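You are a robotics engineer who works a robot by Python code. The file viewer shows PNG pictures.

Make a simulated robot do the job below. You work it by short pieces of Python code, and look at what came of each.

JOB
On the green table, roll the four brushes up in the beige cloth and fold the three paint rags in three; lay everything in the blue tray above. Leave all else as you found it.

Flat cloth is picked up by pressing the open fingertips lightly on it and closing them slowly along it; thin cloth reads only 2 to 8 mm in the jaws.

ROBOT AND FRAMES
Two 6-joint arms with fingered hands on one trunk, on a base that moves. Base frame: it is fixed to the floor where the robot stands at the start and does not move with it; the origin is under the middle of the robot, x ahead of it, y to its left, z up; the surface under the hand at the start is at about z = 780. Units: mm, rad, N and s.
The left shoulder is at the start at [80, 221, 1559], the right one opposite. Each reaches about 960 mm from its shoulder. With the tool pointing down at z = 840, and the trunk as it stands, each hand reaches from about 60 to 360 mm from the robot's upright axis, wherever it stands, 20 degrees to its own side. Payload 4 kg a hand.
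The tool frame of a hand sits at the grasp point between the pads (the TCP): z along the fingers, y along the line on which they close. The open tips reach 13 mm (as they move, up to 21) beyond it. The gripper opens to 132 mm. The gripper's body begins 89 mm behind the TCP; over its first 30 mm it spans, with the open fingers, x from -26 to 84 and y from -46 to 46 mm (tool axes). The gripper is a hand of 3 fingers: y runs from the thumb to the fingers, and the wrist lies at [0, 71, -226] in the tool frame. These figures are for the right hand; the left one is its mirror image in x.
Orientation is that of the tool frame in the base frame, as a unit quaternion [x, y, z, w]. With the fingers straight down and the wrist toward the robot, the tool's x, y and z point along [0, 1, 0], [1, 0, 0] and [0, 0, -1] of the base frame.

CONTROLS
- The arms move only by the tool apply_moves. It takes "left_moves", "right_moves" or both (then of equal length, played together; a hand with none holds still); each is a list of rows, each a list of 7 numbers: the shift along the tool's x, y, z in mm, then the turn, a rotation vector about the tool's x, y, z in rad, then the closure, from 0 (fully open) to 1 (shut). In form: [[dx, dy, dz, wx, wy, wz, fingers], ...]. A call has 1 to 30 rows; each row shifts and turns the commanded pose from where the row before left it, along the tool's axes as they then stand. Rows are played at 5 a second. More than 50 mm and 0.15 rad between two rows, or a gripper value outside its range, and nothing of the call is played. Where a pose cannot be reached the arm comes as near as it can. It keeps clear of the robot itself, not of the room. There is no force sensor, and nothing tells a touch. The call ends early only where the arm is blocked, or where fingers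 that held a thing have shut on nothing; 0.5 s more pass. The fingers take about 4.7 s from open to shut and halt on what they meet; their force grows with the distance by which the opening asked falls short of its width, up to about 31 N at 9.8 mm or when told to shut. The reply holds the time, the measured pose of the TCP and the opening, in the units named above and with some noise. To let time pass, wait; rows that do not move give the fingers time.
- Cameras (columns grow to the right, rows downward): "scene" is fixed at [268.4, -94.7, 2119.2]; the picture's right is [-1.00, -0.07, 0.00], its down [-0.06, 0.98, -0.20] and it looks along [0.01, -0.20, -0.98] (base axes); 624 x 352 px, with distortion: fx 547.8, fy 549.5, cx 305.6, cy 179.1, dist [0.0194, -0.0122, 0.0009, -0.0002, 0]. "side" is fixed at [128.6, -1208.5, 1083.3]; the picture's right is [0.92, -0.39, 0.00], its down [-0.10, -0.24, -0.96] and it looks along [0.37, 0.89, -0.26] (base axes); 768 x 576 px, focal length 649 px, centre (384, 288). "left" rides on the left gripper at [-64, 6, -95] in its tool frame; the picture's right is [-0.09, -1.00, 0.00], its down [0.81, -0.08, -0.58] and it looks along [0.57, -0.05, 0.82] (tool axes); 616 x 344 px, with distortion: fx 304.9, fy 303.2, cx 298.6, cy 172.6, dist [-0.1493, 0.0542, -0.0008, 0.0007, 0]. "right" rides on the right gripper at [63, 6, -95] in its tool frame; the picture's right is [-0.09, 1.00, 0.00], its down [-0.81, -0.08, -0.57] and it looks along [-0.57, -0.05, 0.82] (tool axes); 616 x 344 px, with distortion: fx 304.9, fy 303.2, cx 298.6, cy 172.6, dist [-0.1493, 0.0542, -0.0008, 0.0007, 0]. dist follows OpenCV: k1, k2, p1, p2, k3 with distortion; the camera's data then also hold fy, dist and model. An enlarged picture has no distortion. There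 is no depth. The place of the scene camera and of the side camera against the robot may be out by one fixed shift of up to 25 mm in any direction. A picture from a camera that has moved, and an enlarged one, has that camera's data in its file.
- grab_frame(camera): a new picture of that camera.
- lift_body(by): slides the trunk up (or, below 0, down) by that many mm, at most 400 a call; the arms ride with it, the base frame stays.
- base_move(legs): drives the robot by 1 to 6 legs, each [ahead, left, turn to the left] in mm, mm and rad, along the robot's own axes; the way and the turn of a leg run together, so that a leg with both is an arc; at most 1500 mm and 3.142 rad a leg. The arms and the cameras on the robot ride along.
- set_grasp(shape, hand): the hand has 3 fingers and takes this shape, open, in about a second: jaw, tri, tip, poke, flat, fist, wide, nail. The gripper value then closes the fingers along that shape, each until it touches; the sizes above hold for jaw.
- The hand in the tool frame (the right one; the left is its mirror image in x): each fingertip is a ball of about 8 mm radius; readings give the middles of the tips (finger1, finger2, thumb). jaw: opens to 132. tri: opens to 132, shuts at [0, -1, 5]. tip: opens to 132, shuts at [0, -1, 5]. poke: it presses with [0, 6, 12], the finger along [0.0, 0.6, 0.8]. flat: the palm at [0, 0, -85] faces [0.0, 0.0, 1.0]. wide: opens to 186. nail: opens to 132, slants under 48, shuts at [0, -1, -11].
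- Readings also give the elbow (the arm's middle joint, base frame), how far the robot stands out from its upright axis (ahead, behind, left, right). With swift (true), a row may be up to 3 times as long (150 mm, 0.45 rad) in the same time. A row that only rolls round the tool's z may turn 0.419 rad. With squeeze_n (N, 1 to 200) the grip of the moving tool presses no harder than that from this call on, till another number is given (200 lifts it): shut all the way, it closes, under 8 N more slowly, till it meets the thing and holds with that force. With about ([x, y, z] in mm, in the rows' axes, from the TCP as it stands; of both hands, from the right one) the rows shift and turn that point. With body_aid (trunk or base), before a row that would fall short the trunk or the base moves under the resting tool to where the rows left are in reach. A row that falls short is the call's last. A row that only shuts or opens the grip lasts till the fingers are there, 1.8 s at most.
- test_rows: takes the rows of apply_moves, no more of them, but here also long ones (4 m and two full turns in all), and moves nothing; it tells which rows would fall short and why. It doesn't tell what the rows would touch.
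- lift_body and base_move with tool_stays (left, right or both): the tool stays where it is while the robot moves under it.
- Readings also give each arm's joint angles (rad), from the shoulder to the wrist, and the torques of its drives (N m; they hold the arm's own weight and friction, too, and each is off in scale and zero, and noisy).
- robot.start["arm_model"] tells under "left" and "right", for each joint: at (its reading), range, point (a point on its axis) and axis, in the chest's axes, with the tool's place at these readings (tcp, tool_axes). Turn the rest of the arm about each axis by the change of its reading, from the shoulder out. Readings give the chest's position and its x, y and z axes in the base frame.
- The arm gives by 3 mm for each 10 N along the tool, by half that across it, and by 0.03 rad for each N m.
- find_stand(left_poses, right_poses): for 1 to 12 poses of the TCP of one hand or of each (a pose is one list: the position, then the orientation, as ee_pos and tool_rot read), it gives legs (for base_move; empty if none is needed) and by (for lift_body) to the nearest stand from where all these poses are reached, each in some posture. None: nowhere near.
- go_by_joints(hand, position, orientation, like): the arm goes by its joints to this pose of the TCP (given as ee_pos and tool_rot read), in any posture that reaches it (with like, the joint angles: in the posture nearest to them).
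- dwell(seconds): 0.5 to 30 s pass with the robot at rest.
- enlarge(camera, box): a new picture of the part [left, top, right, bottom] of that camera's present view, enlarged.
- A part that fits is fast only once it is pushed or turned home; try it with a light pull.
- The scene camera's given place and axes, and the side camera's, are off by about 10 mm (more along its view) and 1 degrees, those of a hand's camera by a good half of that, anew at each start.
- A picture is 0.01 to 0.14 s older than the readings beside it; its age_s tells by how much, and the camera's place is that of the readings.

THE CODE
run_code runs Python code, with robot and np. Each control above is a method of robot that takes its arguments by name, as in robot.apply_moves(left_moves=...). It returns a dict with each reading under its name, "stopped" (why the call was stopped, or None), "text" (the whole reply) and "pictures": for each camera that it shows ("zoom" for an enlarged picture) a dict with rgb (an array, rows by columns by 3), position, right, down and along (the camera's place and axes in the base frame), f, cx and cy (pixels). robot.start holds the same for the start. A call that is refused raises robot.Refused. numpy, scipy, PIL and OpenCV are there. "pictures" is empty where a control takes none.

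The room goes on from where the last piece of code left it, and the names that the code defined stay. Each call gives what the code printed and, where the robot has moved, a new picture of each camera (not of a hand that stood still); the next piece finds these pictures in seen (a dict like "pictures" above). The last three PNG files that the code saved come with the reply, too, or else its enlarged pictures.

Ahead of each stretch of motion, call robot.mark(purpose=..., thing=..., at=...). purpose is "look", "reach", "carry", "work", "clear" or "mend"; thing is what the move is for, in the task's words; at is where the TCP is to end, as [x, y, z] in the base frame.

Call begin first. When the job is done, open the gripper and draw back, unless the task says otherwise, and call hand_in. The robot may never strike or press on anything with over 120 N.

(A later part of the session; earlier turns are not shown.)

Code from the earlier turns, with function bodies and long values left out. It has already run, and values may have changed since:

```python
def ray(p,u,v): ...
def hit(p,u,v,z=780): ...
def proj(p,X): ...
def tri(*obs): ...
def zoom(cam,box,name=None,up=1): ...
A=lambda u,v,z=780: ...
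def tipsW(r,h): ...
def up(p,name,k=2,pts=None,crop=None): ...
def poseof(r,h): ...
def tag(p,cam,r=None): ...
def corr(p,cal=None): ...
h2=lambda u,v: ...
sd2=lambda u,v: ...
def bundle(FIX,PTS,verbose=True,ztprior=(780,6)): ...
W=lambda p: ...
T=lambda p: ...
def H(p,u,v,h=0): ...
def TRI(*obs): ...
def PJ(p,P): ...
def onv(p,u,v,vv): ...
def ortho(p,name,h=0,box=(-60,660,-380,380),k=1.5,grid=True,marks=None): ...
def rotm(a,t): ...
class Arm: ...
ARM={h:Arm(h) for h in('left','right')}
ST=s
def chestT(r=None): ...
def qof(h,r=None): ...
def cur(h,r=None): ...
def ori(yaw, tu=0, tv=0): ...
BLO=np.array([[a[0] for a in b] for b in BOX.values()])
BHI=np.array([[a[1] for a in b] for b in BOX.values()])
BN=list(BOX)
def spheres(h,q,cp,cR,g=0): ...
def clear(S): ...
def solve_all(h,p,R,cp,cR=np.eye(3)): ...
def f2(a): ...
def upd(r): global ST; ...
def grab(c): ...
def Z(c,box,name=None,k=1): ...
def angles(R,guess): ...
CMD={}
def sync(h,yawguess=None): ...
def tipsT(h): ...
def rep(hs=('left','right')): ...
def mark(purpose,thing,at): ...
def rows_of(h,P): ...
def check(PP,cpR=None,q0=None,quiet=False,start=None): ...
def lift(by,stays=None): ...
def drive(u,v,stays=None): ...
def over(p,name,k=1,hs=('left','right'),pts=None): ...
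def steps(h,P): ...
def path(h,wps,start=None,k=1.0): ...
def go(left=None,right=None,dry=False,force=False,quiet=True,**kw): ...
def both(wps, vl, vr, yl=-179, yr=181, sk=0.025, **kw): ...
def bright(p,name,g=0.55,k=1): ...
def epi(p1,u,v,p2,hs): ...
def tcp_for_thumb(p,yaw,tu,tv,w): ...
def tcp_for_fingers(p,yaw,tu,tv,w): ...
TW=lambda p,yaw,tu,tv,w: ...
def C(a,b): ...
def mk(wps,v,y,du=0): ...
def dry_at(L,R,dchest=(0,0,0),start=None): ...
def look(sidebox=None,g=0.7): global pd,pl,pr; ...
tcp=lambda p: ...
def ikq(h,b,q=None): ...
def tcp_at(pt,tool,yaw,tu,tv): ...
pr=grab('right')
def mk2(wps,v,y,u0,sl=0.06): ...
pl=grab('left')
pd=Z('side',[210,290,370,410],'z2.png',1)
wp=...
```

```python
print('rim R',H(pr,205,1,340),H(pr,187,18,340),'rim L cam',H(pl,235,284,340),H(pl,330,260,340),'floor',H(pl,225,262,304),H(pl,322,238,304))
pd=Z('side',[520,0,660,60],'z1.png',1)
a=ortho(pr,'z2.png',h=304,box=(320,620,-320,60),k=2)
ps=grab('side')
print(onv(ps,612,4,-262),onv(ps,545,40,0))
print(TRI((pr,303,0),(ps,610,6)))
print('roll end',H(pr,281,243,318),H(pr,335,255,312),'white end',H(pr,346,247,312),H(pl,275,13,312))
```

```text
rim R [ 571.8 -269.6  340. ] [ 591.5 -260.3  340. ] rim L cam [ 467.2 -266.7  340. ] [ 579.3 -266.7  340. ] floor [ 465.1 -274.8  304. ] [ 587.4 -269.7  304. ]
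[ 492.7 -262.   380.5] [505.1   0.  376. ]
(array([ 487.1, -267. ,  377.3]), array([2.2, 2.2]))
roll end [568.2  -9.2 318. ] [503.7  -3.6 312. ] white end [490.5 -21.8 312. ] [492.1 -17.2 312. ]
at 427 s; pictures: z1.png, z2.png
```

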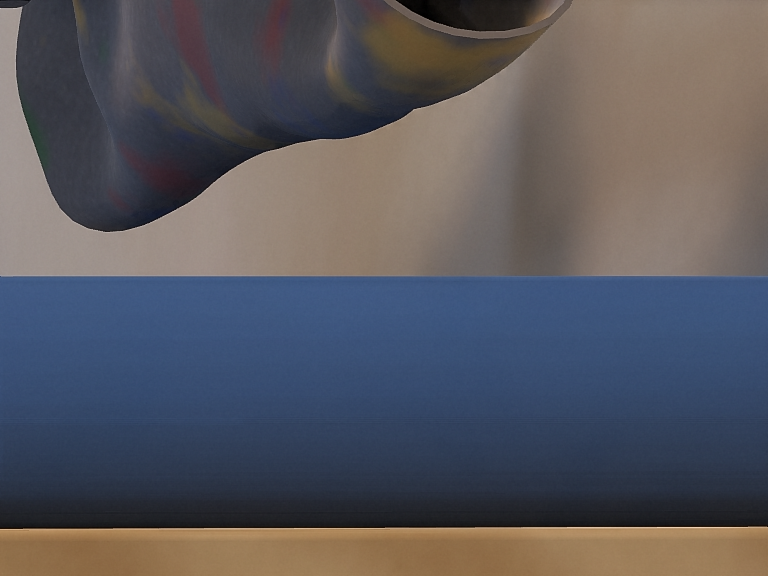

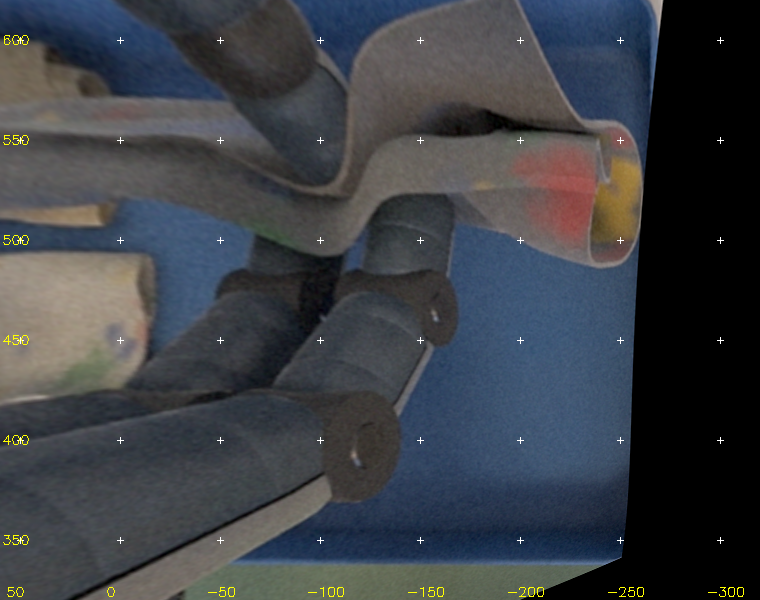

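```python
for h in CMD: sync(h);CMD[h][6]=0
L=[(3,[535,-43,406,-176,25,0,0]),(3,[546,-43,364,-176,25,0,0]),(3,[528,-45,341,-176,24,0,0]),(3,[505,-47,327,-176,22,0,0])]
R=[(3,[535,-199,406,179,25,0,0]),(3,[546,-199,364,179,25,0,0]),(3,[528,-201,341,179,24,0,0]),(3,[505,-203,327,179,22,0,0])]
go(left=L,right=R,quiet=False)
rep()
look(None,0.7)
ps=Z('scene',[40,0,200,120],'z1.png',1)
```

```text
left n 12 step 32 0.017 unreach [] margin [1.56 1.39 1.06 2.44 0.92 0.23] |q5|min 0.79 dq 0.14 clear 31 knuckle/wall @5 qend [-0.29 0.65 1.22 -0.41 -0.86 -2.67]
right n 12 step 32 0.016 unreach [] margin [1.65 1.42 1.03 2.58 0.92 0.08] |q5|min 0.77 dq 0.14 clear 31 knuckle/wall @5 qend [-0.21 0.62 1.28 -0.26 -0.84 -2.85]
arms 26 wrist/wrist @2
left at [507.5 -45.7 327.2] [-176.1   22.6    0.3] cmd [ 505.  -47.  327. -176.   22.    0.    0.] w 12.0 tips [499.9 -34.5 320.9] [503.5 -57.9 321.2] [516.7 -45.2 330.1]
right at [ 507.3 -202.8  326.8] [179.2  22.4   0.1] cmd [ 505. -203.  327.  179.   22.    0.    0.] w 9.8 tips [ 501.  -215.4  322.4] [ 501.8 -190.7  322.6] [ 512.  -202.7  329.1]
t 429.8 chest [-292.  -101.8  720.3]
at 430 s; pictures: scene, right, left, side, z2.png, z3.png, z1.png
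```

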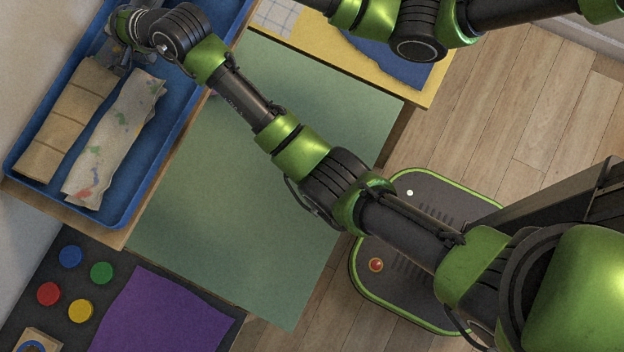

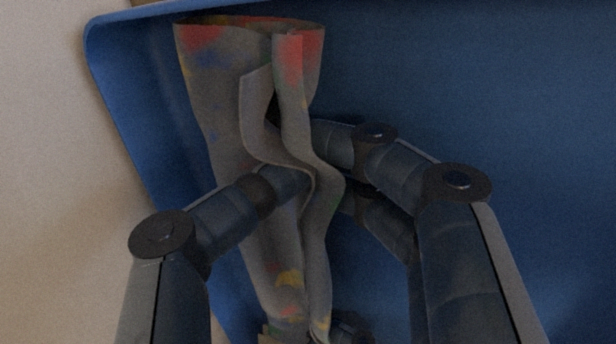

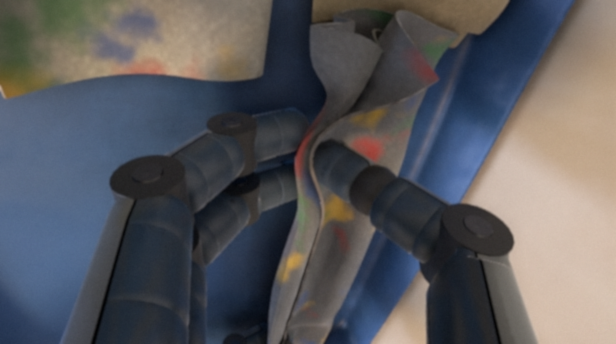

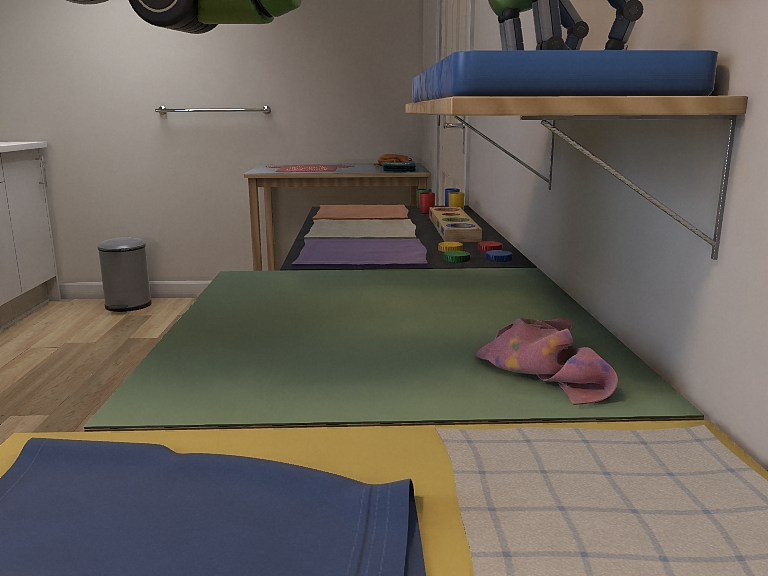

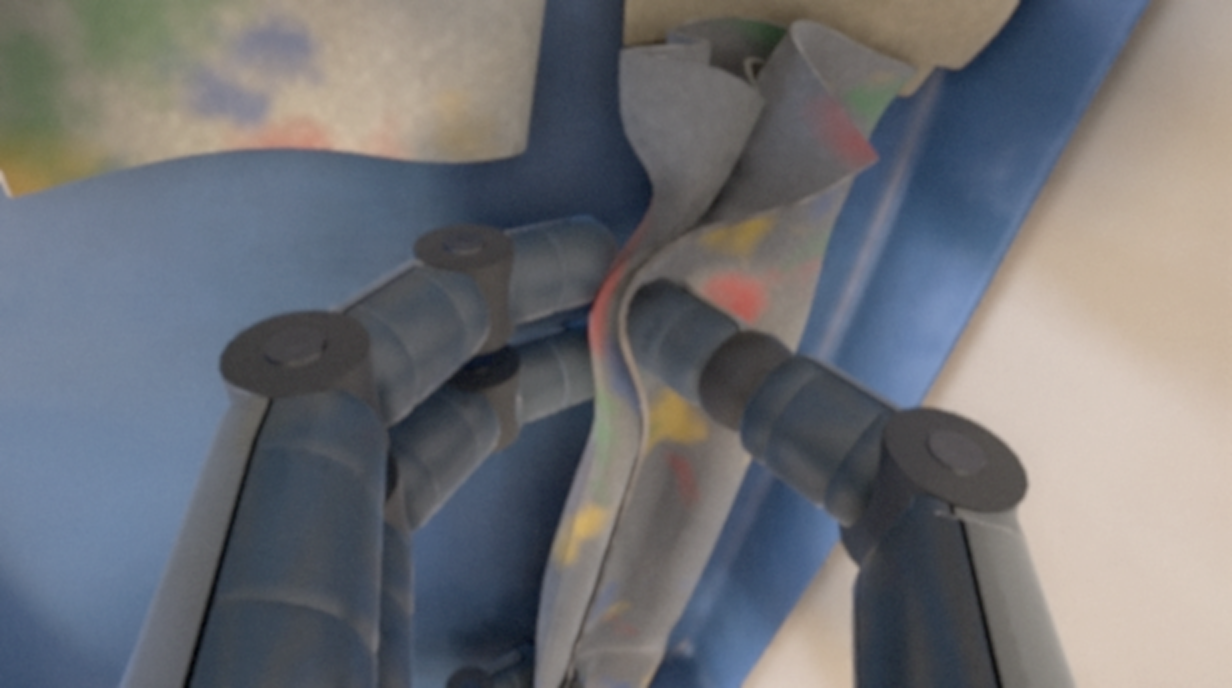

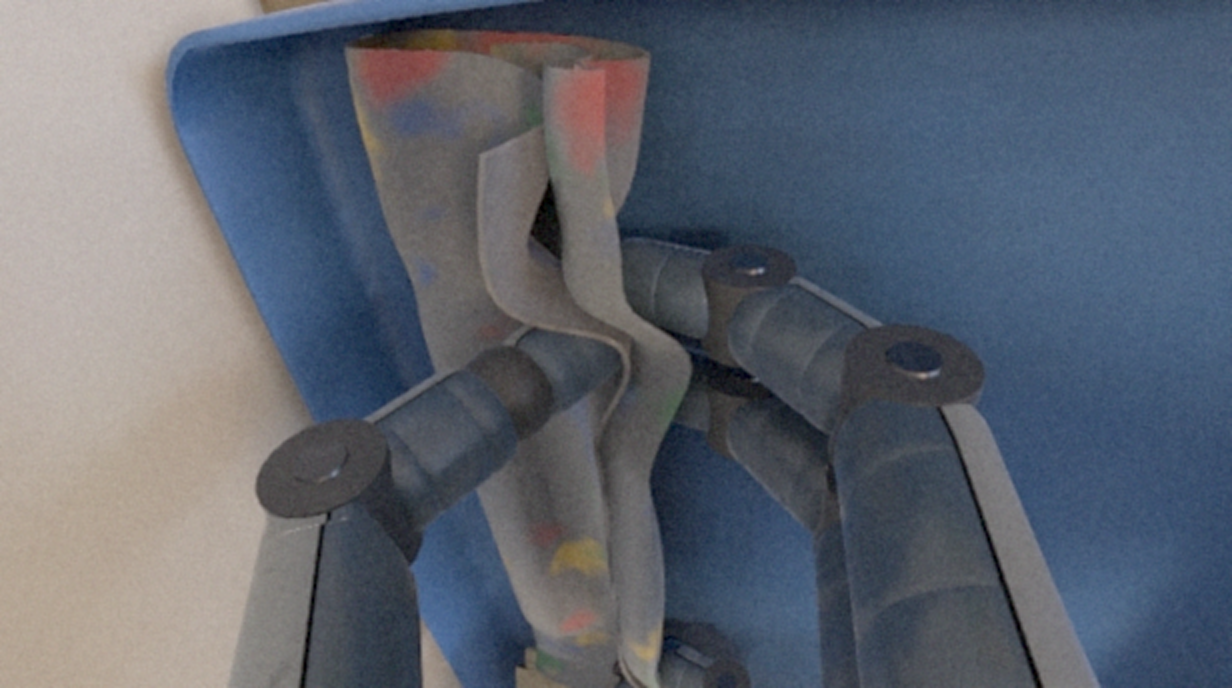

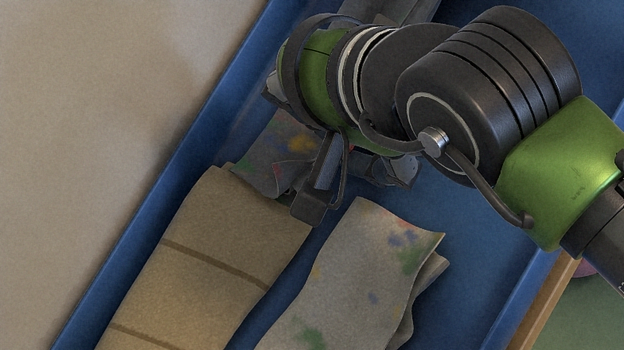

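```python
mark('clear','folded grey rag',[470,-125,390])
w2=[(4,[494,327,10,16]),(3,[483,328,0,30]),(3,[471,331,-4,44]),(2,[462,337,-4,54]),(3,[462,362,-2,56]),(3,[480,392,4,56])]
go(left=mk(w2,-47,-174),right=mk(w2,-203,178),quiet=False)
rep()
look(None,0.7)
ps=Z('scene',[40,0,200,120],'z1.png',1)
```

```text
left n 18 step 15 0.070 unreach [] margin [1.58 1.27 0.88 2.47 0.68 0.22] |q5|min 0.88 dq 0.06 clear 48 knuckle/shelf @0 qend [-0.28 0.86 1.15 -0.27 -1.28 -2.78]
right n 18 step 15 0.069 unreach [] margin [1.66 1.32 0.97 2.61 0.68 0.07] |q5|min 0.87 dq 0.06 clear 48 knuckle/shelf @0 qend [-0.20 0.82 1.22 -0.16 -1.29 -2.93]
arms 21 wrist/wrist @15
left at [481.4 -46.2 391.1] [-173.8    4.1    0.5] cmd [ 480.  -47.  392. -174.    4.    0.   56.] w 54.0 tips [446.  -38.2 382.1] [448.3 -61.9 384.1] [517.3 -42.7 390.6]
right at [ 480.9 -203.4  391.1] [178.    4.2   0.1] cmd [ 480. -203.  392.  178.    4.    0.   56.] w 54.0 tips [ 445.5 -214.   383.7] [ 446.9 -190.1  383.7] [ 518.  -204.6  388.9]
t 433.9 chest [-291.4 -101.9  720.3]
at 434 s; pictures: scene, right, left, side, z2.png, z3.png, z1.png
```

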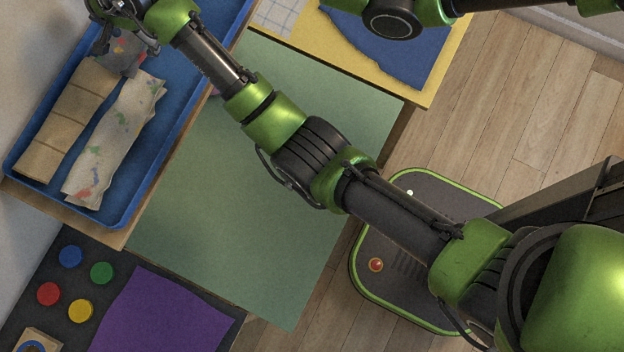

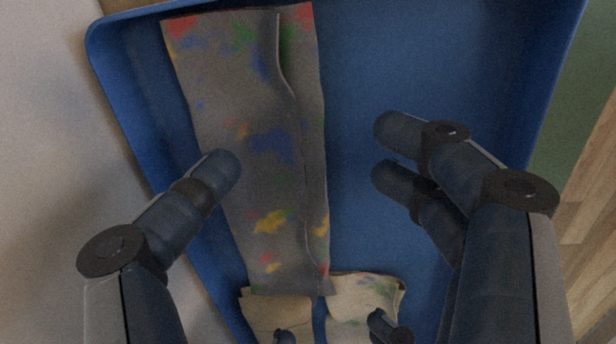

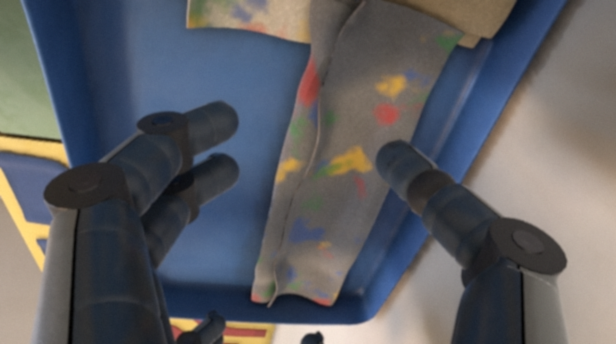

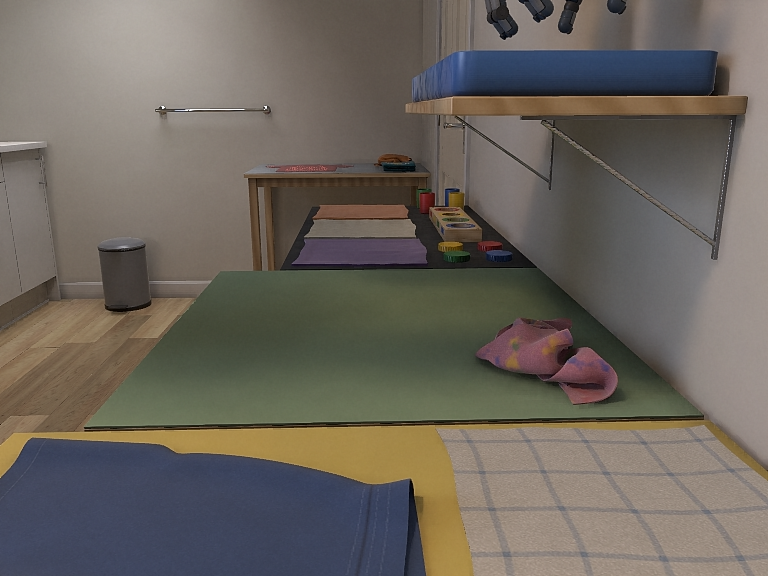

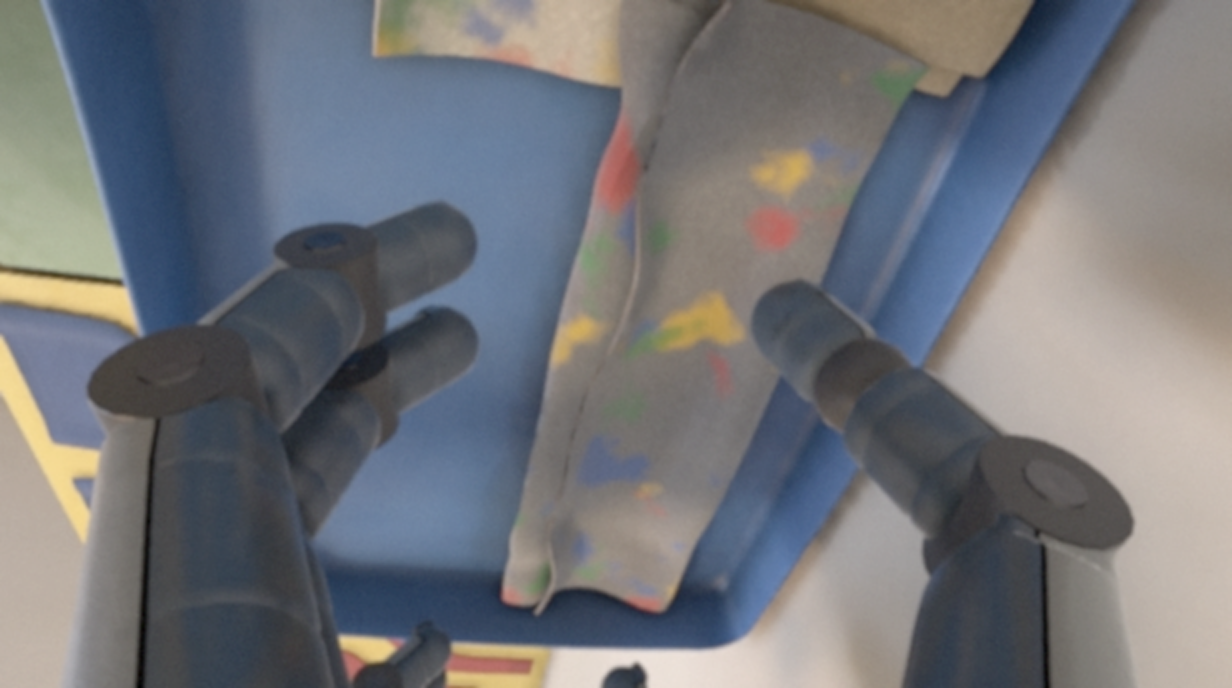

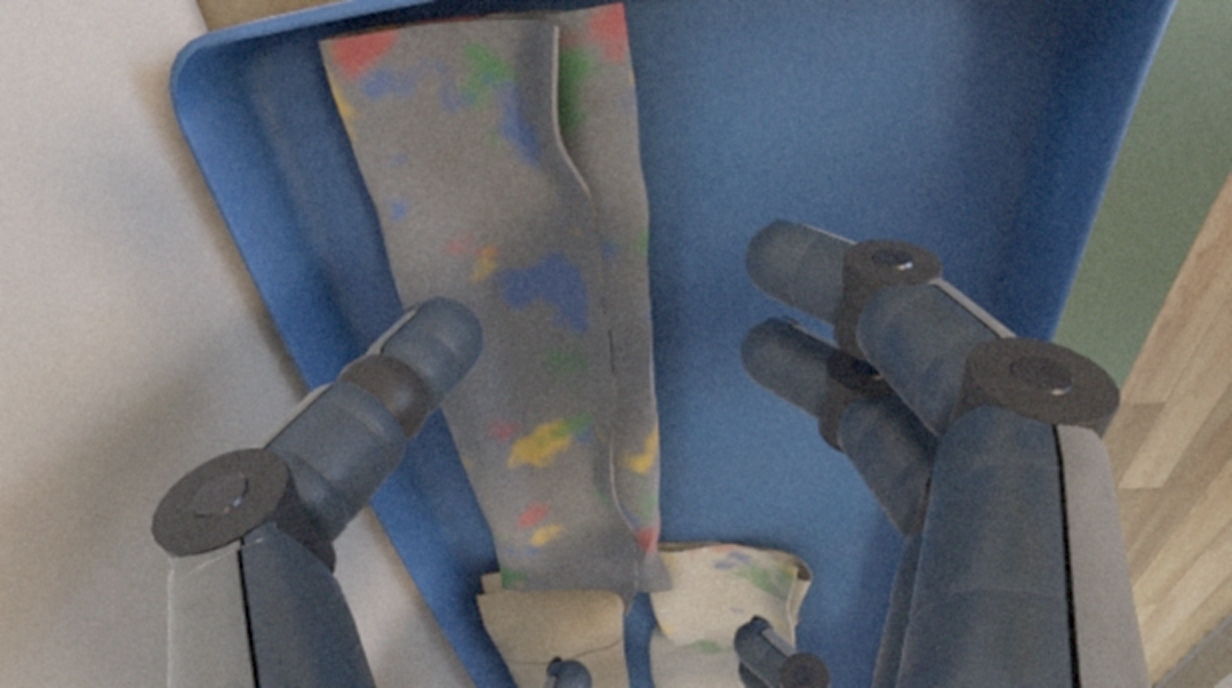

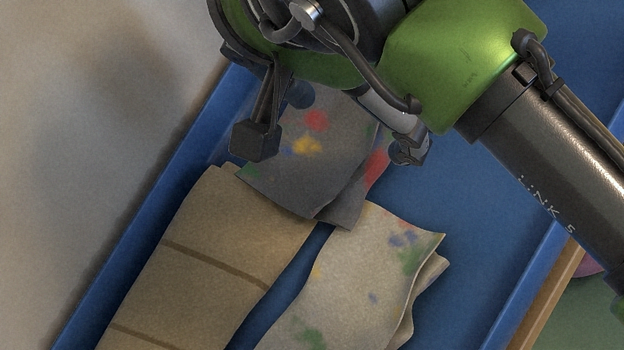

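```python
ortho(pr,'z2.png',h=314,box=(320,620,-320,60),k=2)
pd=Z('side',[470,300,630,420],None,1);bright(pd,'z1.png',0.7,1.5)
```

```text
at 434 s; pictures: z2.png, z1.png
```

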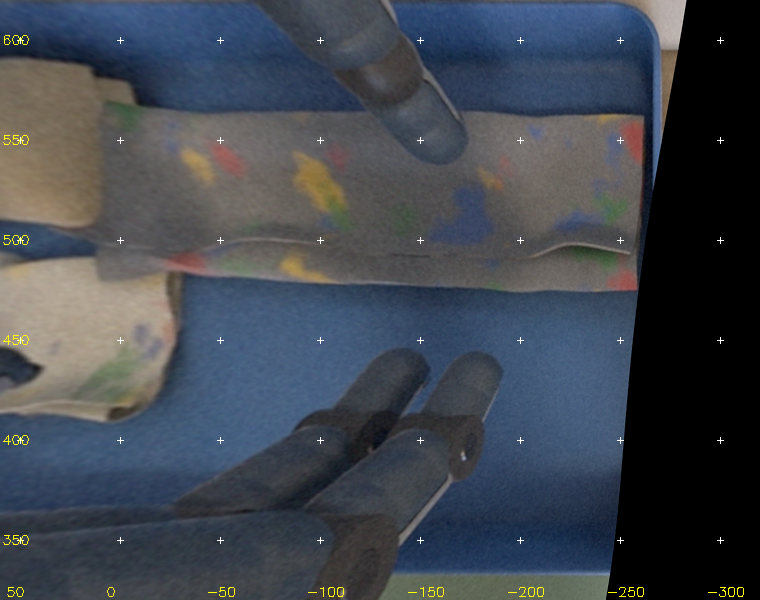

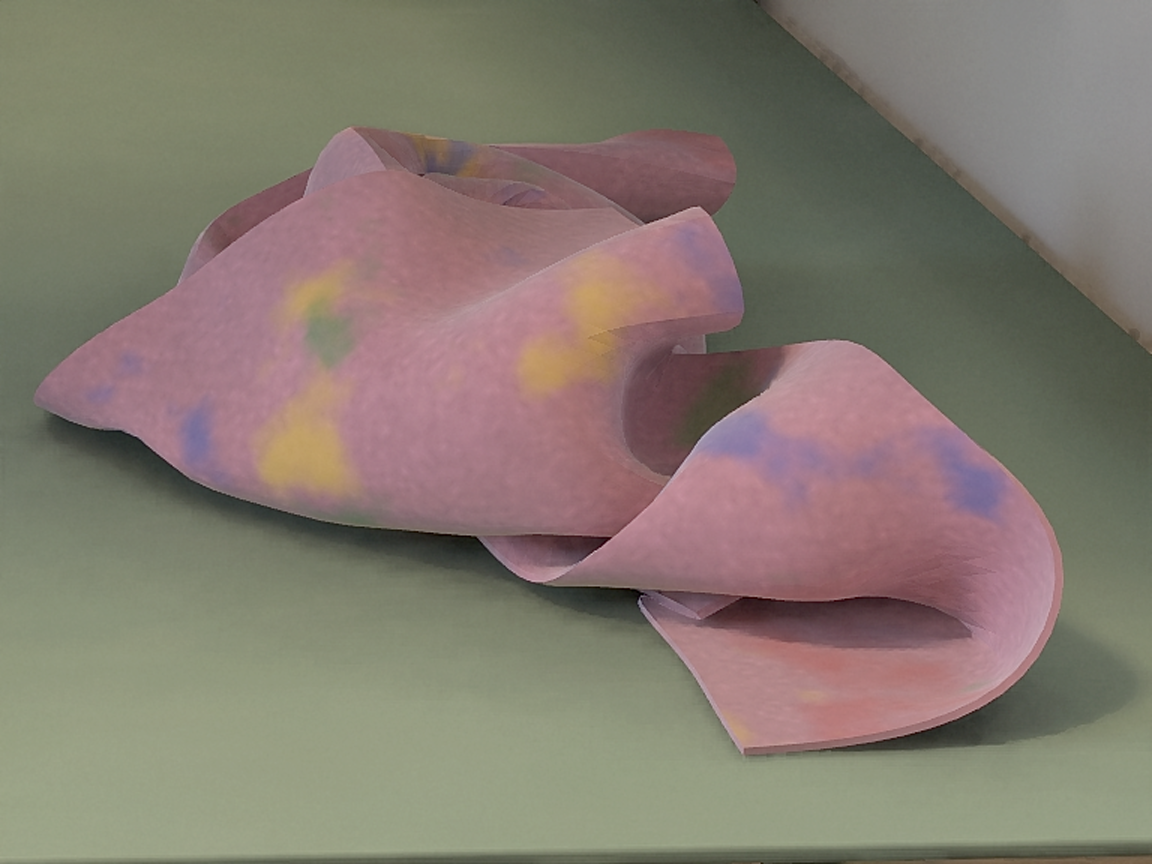

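```python
for n,q,h in [('corner',(745,752),1.5),('edge1',(640,598),6),('edge2',(900,735),2),('edge3',(1000,695),8),('flat',(820,690),2),('under',(830,645),2),('under2',(970,635),3)]:
    print(n,H(pd,q[0]/1.5,q[1]/1.5,h))
print(ST.keys())
```

```text
corner [ 479.1 -284.     1.5]
edge1 [ 476.7 -240.7    6. ]
edge2 [ 502.3 -280.5    2. ]
edge3 [ 516.  -280.8    8. ]
flat [ 496.  -265.2    2. ]
under [ 502.7 -249.8    2. ]
under2 [ 523.7 -249.4    3. ]
dict_keys(['stopped', 'text', 'time_s', 'left_ee_pos', 'left_tool_rot', 'left_width', 'left_shape', 'left_fingertips', 'left_joint angles', 'left_joint torques', 'left_elbow', 'right_ee_pos', 'right_tool_rot', 'right_width', 'right_shape', 'right_fingertips', 'right_joint angles', 'right_joint torques', 'right_elbow', "left joints allow a turn about the tool's z of", "right joints allow a turn about the tool's z of", 'trunk travel left (down, up)', 'robot x, y, heading', 'stands out', 'chest position', 'chest axes', 'pictures'])
at 434 s; pictures: none, as the robot has not moved
```

```python
print(list(zip(BN,BLO.round().tolist(),BHI.round().tolist())));print(ST['trunk travel left (down, up)'])
cp,cR=chestT()
def test(h,b,dh,du=0,dv=0):
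    c=cp+[du,dv,dh];b=np.array(b,float)
    q,e=ARM[h].ik(cR.T@(b[:3]-c),cR.T@ori(*b[3:6]).as_matrix(),qof(h))
    S=spheres(h,q,c,cR,1-b[6]/132)
    mg=np.minimum(q-ARM[h].rng[:,0],ARM[h].rng[:,1]-q)
    print(np.round(b),dh,'e %.4f'%e,'q',f2(q),'mg %.2f'%mg.min(),clear(S))
for dh in(-150,-250,-320):
  for yaw,tu,tv in[(178,-8,25),(165,-4,25),(178,0,25),(178,22,0),(178,28,0),(150,15,20)]:
    t=tcp_at([497,-266,10],[0,-21,4] if tu<10 else [0,21,5],yaw,tu,tv)
    test('right',[*t,yaw,tu,tv,26],dh)
```

```text
[('shelf', [344, -310, 284], [600, 302, 301]), ('trayF', [354, -283, 300], [364, 280, 341]), ('trayB', [578, -283, 300], [588, 280, 341]), ('trayL', [354, 270, 300], [588, 280, 341]), ('trayR', [354, -283, 300], [588, -273, 341]), ('wall', [600, -2000, -800], [700, 2000, 2000]), ('table', [0, -1200, -40], [600, 1200, 0])]
[-752.0, 88.0]
[ 477. -268.   17.  178.   -8.   25.   26.] -150 e 0.3174 q [0.07 1.08 0.03 0.61 -0.63 -3.00] mg 0.00 (np.float64(7.5780132363767265), 'fore/shelf')
[ 477. -263.   17.  165.   -4.   25.   26.] -150 e 0.0105 q [0.03 1.05 0.08 0.40 -0.55 -3.00] mg 0.00 (np.float64(-9.14208699344762), 'fore/shelf')
[ 476. -267.   14.  178.    0.   25.   26.] -150 e 0.3941 q [0.07 0.86 0.43 0.60 -0.66 -3.00] mg 0.00 (np.float64(19.258323151696707), 'fore/shelf')
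[ 515. -267.   22.  178.   22.    0.   26.] -150 e 0.0000 q [-0.10 0.62 0.82 -0.30 -0.38 -2.79] mg 0.21 (np.float64(31.24618910881469), 'wrist/shelf')
[ 513. -267.   24.  178.   28.    0.   26.] -150 e 0.0000 q [-0.10 0.55 0.90 -0.42 -0.29 -2.67] mg 0.33 (np.float64(36.73229216253196), 'knuckle/table')
[ 513. -279.   15.  150.   15.   20.   26.] -150 e 0.0000 q [-0.01 0.75 0.63 -0.20 -0.55 -2.27] mg 0.59 (np.float64(13.135880133873314), 'fore/shelf')
[ 477. -268.   17.  178.   -8.   25.   26.] -250 e 0.1674 q [0.06 0.88 0.71 0.44 -1.06 -3.00] mg 0.00 (np.float64(16.118618176807487), 'wrist/shelf')
[ 477. -263.   17.  165.   -4.   25.   26.] -250 e 0.0000 q [0.03 0.81 0.87 0.24 -1.07 -2.84] mg 0.17 (np.float64(6.143546632207048), 'wrist/shelf')
[ 476. -267.   14.  178.    0.   25.   26.] -250 e 0.1098 q [0.06 0.73 0.96 0.42 -1.01 -3.00] mg 0.00 (np.float64(22.02378565570067), 'wrist/shelf')
[ 515. -267.   22.  178.   22.    0.   26.] -250 e 0.0000 q [-0.10 0.59 1.17 -0.17 -0.69 -2.93] mg 0.07 (np.float64(33.93434481866336), 'wrist/shelf')
[ 513. -267.   24.  178.   28.    0.   26.] -250 e 0.0000 q [-0.10 0.52 1.24 -0.21 -0.58 -2.90] mg 0.10 (np.float64(36.729164121864414), 'knuckle/table')
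[ 513. -279.   15.  150.   15.   20.   26.] -250 e 0.0000 q [-0.01 0.69 1.03 -0.14 -0.89 -2.36] mg 0.64 (np.float64(25.743228905444752), 'wrist/shelf')
[ 477. -268.   17.  178.   -8.   25.   26.] -320 e 0.0716 q [0.06 0.88 0.91 0.41 -1.24 -3.00] mg 0.00 (np.float64(16.72121789472741), 'wrist/shelf')
[ 477. -263.   17.  165.   -4.   25.   26.] -320 e 0.0000 q [0.03 0.83 1.03 0.22 -1.25 -2.79] mg 0.21 (np.float64(6.653029142284062), 'wrist/shelf')
[ 476. -267.   14.  178.    0.   25.   26.] -320 e 0.0256 q [0.06 0.76 1.12 0.38 -1.18 -3.00] mg 0.00 (np.float64(22.91839360983232), 'wrist/shelf')
[ 515. -267.   22.  178.   22.    0.   26.] -320 e 0.0000 q [-0.10 0.62 1.31 -0.14 -0.86 -2.97] mg 0.03 (np.float64(34.7069639723552), 'wrist/shelf')
[ 513. -267.   24.  178.   28.    0.   26.] -320 e 0.0000 q [-0.10 0.56 1.38 -0.17 -0.76 -2.95] mg 0.05 (np.float64(36.73579434396987), 'knuckle/table')
[ 513. -279.   15.  150.   15.   20.   26.] -320 e 0.0000 q [-0.01 0.72 1.18 -0.12 -1.07 -2.39] mg 0.61 (np.float64(25.740229272987776), 'wrist/shelf')
at 434 s; pictures: none, as the robot has not moved
```

```python
mark('reach','pink paint rag, corner',[515,-276,25])
go(left=[(6,[255,10,396,-175,8,0,40])],right=[(6,[262,-222,392,176,10,0,50])],quiet=False)
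lift(-150)
CMD['left'][6]=40;CMD['right'][6]=50
go(right=[(4,[285,-250,120,176,20,0,50]),(5,[455,-274,58,178,22,0,50])],quiet=False)
rep()
pr=grab('right');bright(pr,'z2.png',0.7,2)
ortho(pr,'z3.png',h=2,box=(380,600,-330,-80),k=3)
pd=Z('side',[470,300,630,420],None,1);bright(pd,'z1.png',0.7,1)
```

```text
left n 8 step 43 0.013 unreach [] margin [1.56 1.34 0.39 2.58 0.36 0.12] |q5|min 1.31 dq 0.19 clear 73 knuckle/wall @0 qend [-0.30 0.28 2.17 -0.28 -1.65 -2.89]
right n 8 step 40 0.020 unreach [] margin [1.59 1.38 0.39 2.61 0.42 0.07] |q5|min 1.31 dq 0.18 clear 73 knuckle/wall @0 qend [-0.28 0.26 2.18 -0.25 -1.59 -2.91]
arms 25 wrist/wrist @0
right n 10 step 45 0.055 unreach [] margin [1.60 1.17 0.41 2.59 0.49 0.08] |q5|min 0.61 dq 0.18 clear 13 wrist/shelf @9 qend [-0.10 0.40 1.28 -0.18 -0.61 -2.92]
arms 100 wrist/wrist @0
left at [255.5  10.4 243.9] [-174.7    8.2    0.4] cmd [ 255.4   11.1  244.4 -174.7    8.3    0.4   40. ] w 41.0 tips [228.2  19.4 235. ] [229.9  -4.1 234.6] [284.2  13.3 244.5]
right at [ 455.5 -273.9   57.6] [177.9  21.9   0.3] cmd [ 455. -274.   58.  178.   22.    0.   50.] w 50.4 tips [ 425.7 -284.8   39.1] [ 426.4 -260.4   40.1] [ 490.1 -275.5   65.8]
t 441.3 chest [-293.6 -101.8  570.6]
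at 441 s; pictures: scene, right, left, side, z2.png, z3.png, z1.png
```

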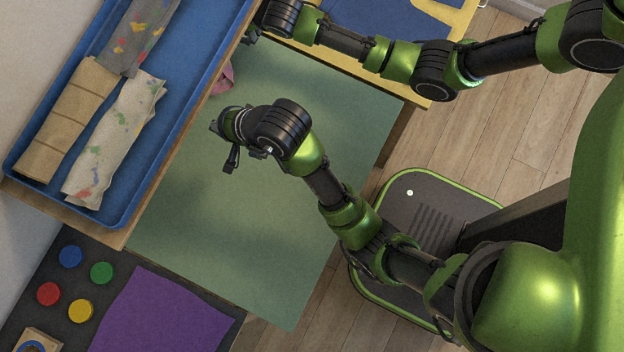

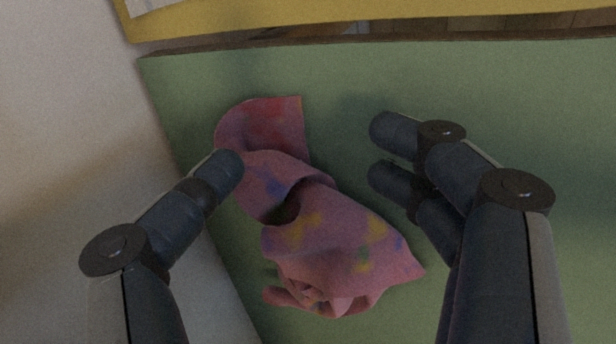

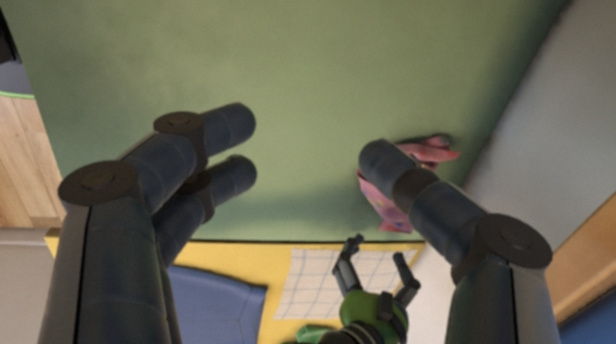

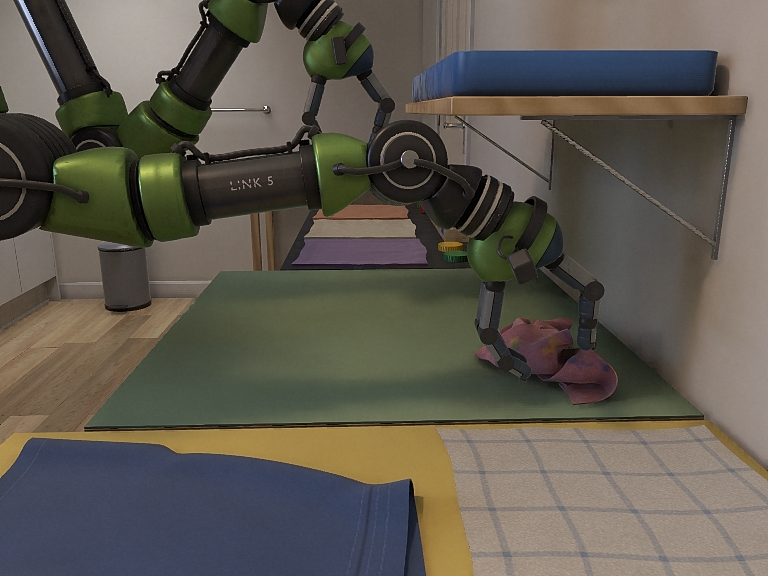

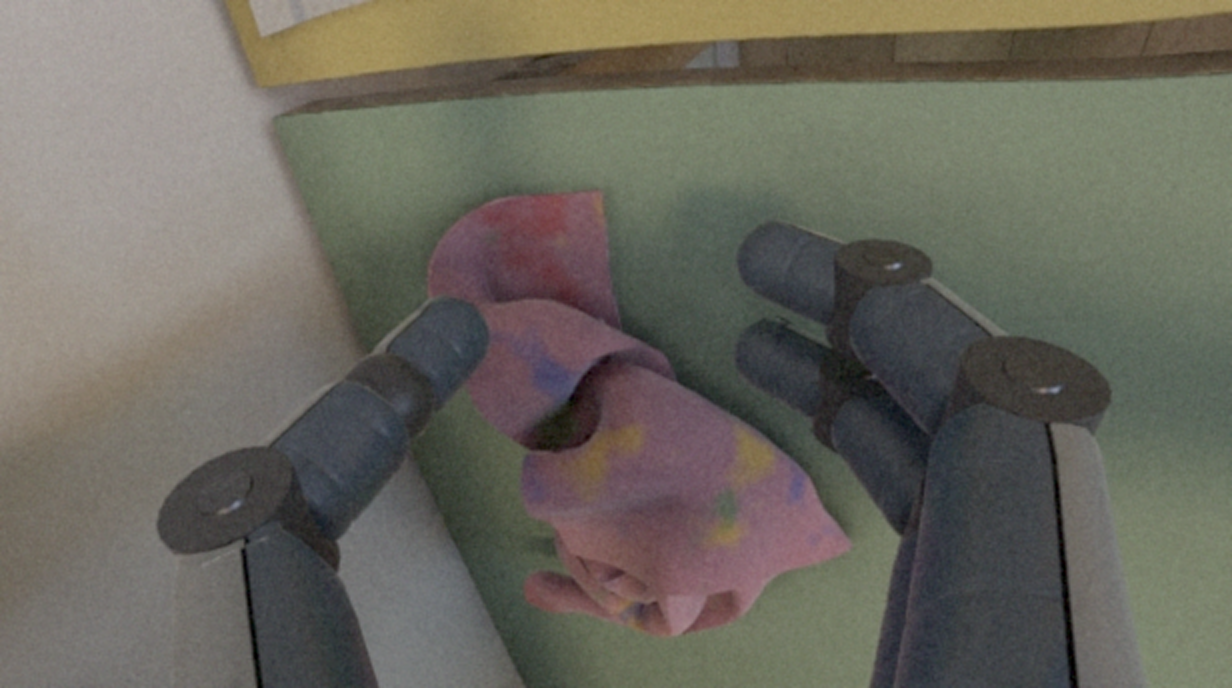

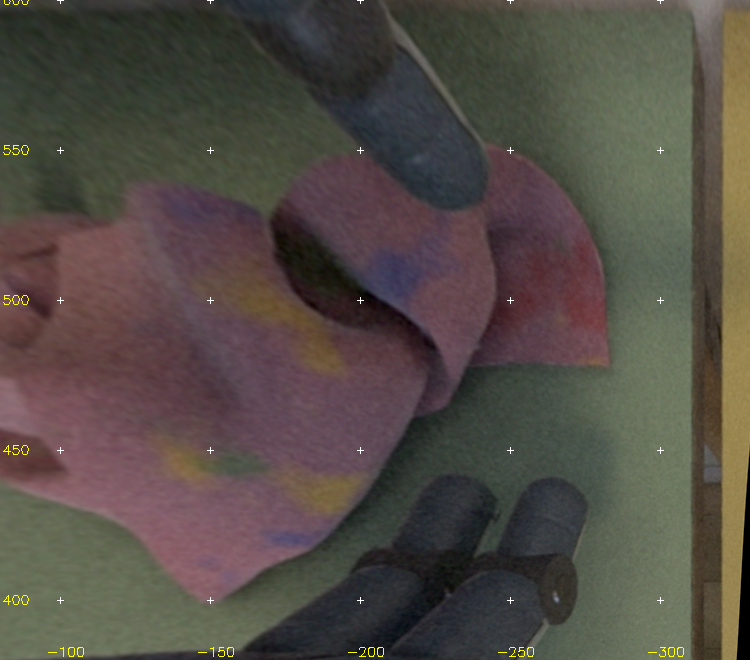

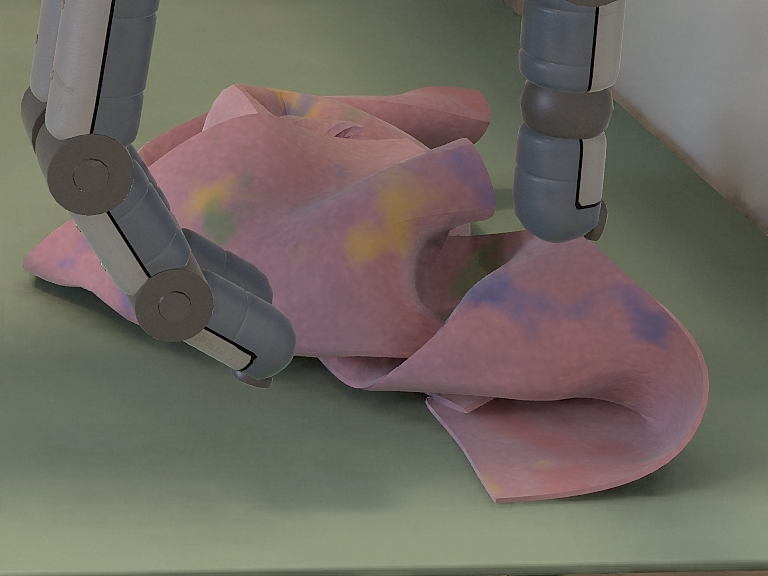

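```python
t=tcp_at([497,-266,11.3],[-12,33.5,5.5],178,22,0);print(np.round(t,1))
go(right=[(4,[t[0]-3,t[1],t[2]+16,178,22,0,50]),(3,[*t,178,22,0,50]),(1,[None])],quiet=False)
rep(['right'])
mark('work','pink paint rag: slide out by its corner',[290,-235,t[2]])
go(right=[(7,[t[0]-85,t[1]+3,t[2],178,22,0,50])],quiet=False)
rep(['right'])
pr=grab('right');bright(pr,'z2.png',0.7,2)
pd=Z('side',[420,290,630,420],None,1);bright(pd,'z1.png',0.7,1)
```

```text
[ 525.6 -279.2   28.8]
right n 8 step 24 0.000 unreach [] margin [1.77 1.50 0.72 2.60 1.42 0.09] |q5|min 0.35 dq 0.15 clear 3 wrist/shelf @1 qend [-0.08 0.67 0.75 -0.26 -0.35 -2.84]
arms 215 palm/wrist @0
Traceback (most recent call last):
  File "code197", line 2, in <module>
    go(right=[(4,[t[0]-3,t[1],t[2]+16,178,22,0,50]),(3,[*t,178,22,0,50]),(1,[None])],quiet=False)
    ~~^^^^^^^^^^^^^^^^^^^^^^^^^^^^^^^^^^^^^^^^^^^^^^^^^^^^^^^^^^^^^^^^^^^^^^^^^^^^^^^^^^^^^^^^^^^
  File "code30", line 24, in go
    if not ok and not force: raise Exception('check failed')
                             ^^^^^^^^^^^^^^^^^^^^^^^^^^^^^^^
Exception: check failed
at 441 s; pictures: none, as the robot has not moved
```

```python
t=tcp_at([497,-266,11.3],[-12,33.5,5.5],178,25,0);print(np.round(t,1))
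go(right=[(2,[480,-278,42,178,25,0,50]),(3,[t[0]-4,t[1],t[2]+9,178,25,0,50]),(2,[*t,178,25,0,50]),(1,[None])],quiet=False)
rep(['right'])
mark('work','pink paint rag: slide out by its corner',[290,-235,t[2]])
go(right=[(7,[t[0]-85,t[1]+3,t[2],178,25,0,50])],quiet=False)
rep(['right'])
pr=grab('right');bright(pr,'z2.png',0.7,2)
pd=Z('side',[420,290,630,420],None,1);bright(pd,'z1.png',0.7,1)
```

```text
[ 524.6 -279.2   30.3]
right n 8 step 18 0.026 unreach [] margin [1.77 1.54 0.77 2.56 1.46 0.10] |q5|min 0.31 dq 0.10 clear 19 wrist/shelf @0 qend [-0.08 0.63 0.81 -0.30 -0.31 -2.80]
arms 220 palm/wrist @0
right at [ 525.5 -279.2   30.3] [177.9  25.2   0.2] cmd [ 524.6 -279.2   30.3  178.    25.     0.    50. ] w 50.4 tips [ 496.8 -290.    10.2] [ 497.4 -265.7   11.2] [ 559.6 -280.7   40.5]
t 443.9 chest [-293.2 -101.9  570.6]
right n 7 step 18 0.000 unreach [] margin [1.77 1.48 0.81 2.57 1.51 0.13] |q5|min 0.33 dq 0.10 clear 32 wrist/shelf @0 qend [-0.10 0.33 1.29 -0.23 -0.49 -2.87]
arms 221 knuckle/wrist @6
right at [ 440.  -276.6   30.4] [177.9  25.2   0.2] cmd [ 439.6 -276.2   30.3  178.    25.     0.    50. ] w 50.4 tips [ 411.3 -287.5   10.3] [ 412.  -263.1   11.3] [ 474.1 -278.1   40.6]
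t 445.8 chest [-293.6 -101.8  570.6]
at 446 s; pictures: scene, right, side, z2.png, z1.png
```

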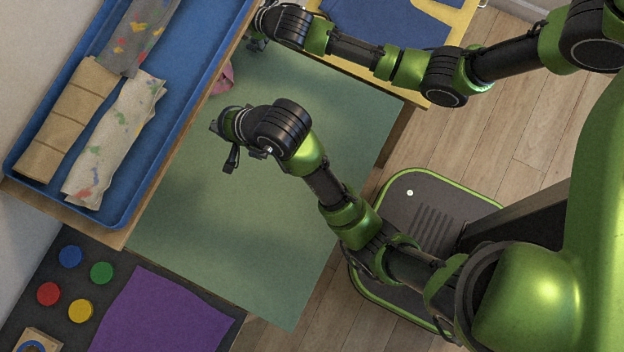

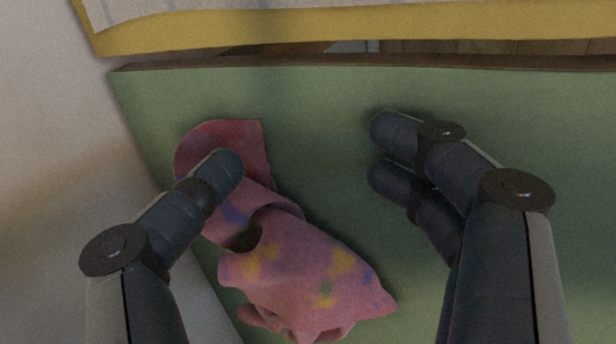

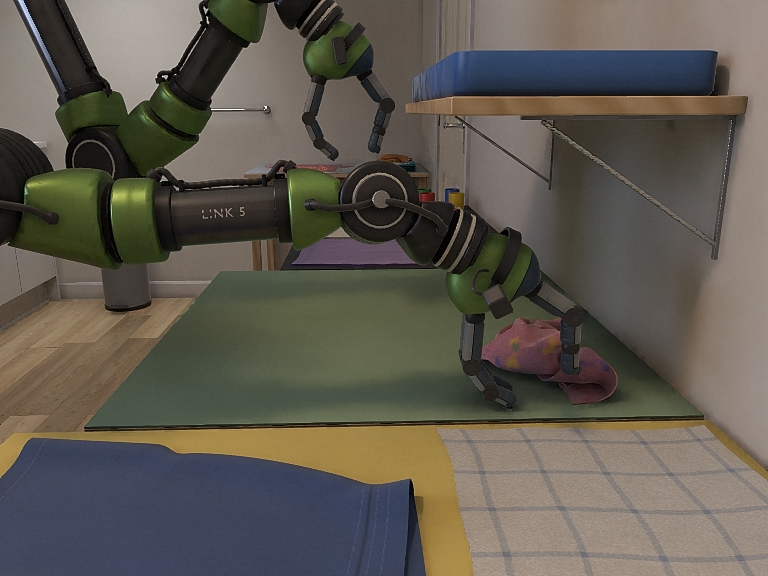

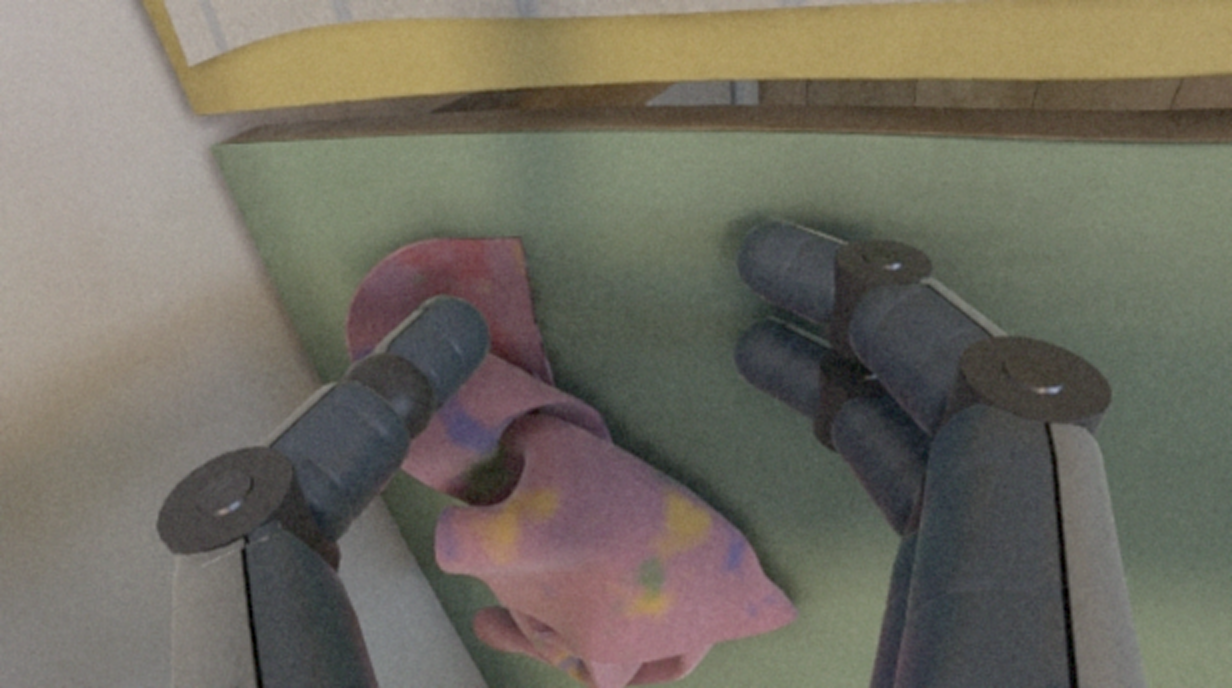

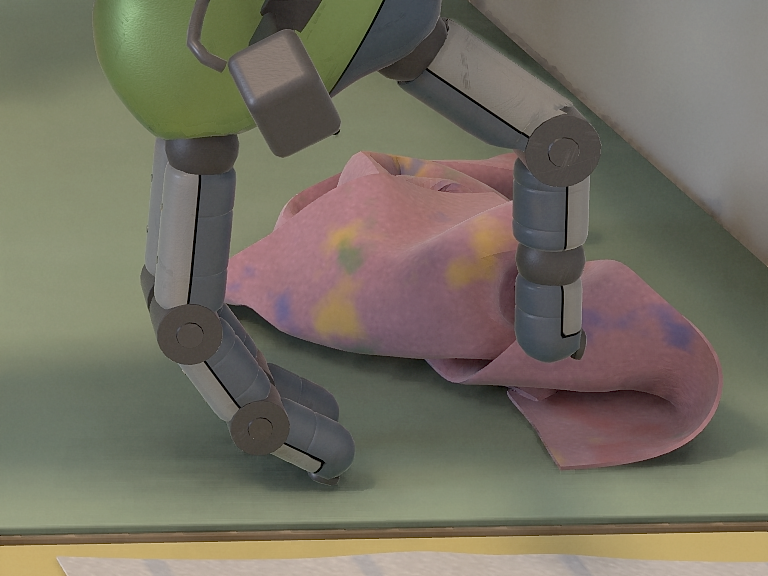

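```python
t=tcp_at([498,-266,7.6],[-12,33.5,5.5],178,25,-4);print(np.round(t,1))
mark('mend','pink paint rag, corner',t)
go(right=[(2,[462,-278,38,178,25,-2,50]),(3,[t[0]-4,t[1],t[2]+11,178,25,-4,50]),(2,[*t,178,25,-4,50]),(2,[None])],quiet=False)
rep(['right'])
pd=Z('side',[540,350,630,415],None,1);bright(pd,'z3.png',0.7,1)
mark('work','pink paint rag: slide out by its corner',[290,-235,t[2]])
go(right=[(4,[t[0]-30,t[1]+1,t[2],178,25,-4,50])],quiet=False)
rep(['right'])
pr=grab('right');bright(pr,'z2.png',0.7,2)
pd=Z('side',[460,310,630,420],None,1);bright(pd,'z1.png',0.7,1)
```

```text
[ 525.6 -277.8   27.4]
right n 9 step 25 0.021 unreach [] margin [1.76 1.50 0.73 2.39 1.51 0.13] |q5|min 0.31 dq 0.15 clear 22 wrist/shelf @4 qend [-0.10 0.64 0.77 -0.48 -0.31 -2.68]
arms 221 knuckle/wrist @0
right at [ 526.4 -277.3   28.3] [177.8  25.   -3.8] cmd [ 525.6 -277.8   27.4  178.    25.    -4.    50. ] w 49.8 tips [ 497.6 -289.5    9. ] [ 499.6 -265.3    9.7] [ 560.5 -278.2   38.4]
t 447.9 chest [-293.8 -101.8  570.6]
right n 4 step 10 0.000 unreach [] margin [1.76 1.54 0.77 2.40 1.61 0.24] |q5|min 0.33 dq 0.08 clear 32 wrist/shelf @0 qend [-0.11 0.52 0.98 -0.39 -0.40 -2.77]
arms 225 knuckle/fore @0
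right at [ 496.4 -276.8   28.7] [177.8  25.   -3.8] cmd [ 495.6 -276.8   27.4  178.    25.    -4.    50. ] w 50.0 tips [ 467.7 -289.     9.4] [ 469.1 -264.4    9.6] [ 530.5 -277.7   38.8]
t 449.2 chest [-293.8 -101.8  570.6]
at 449 s; pictures: scene, right, side, z3.png, z2.png, z1.png
```

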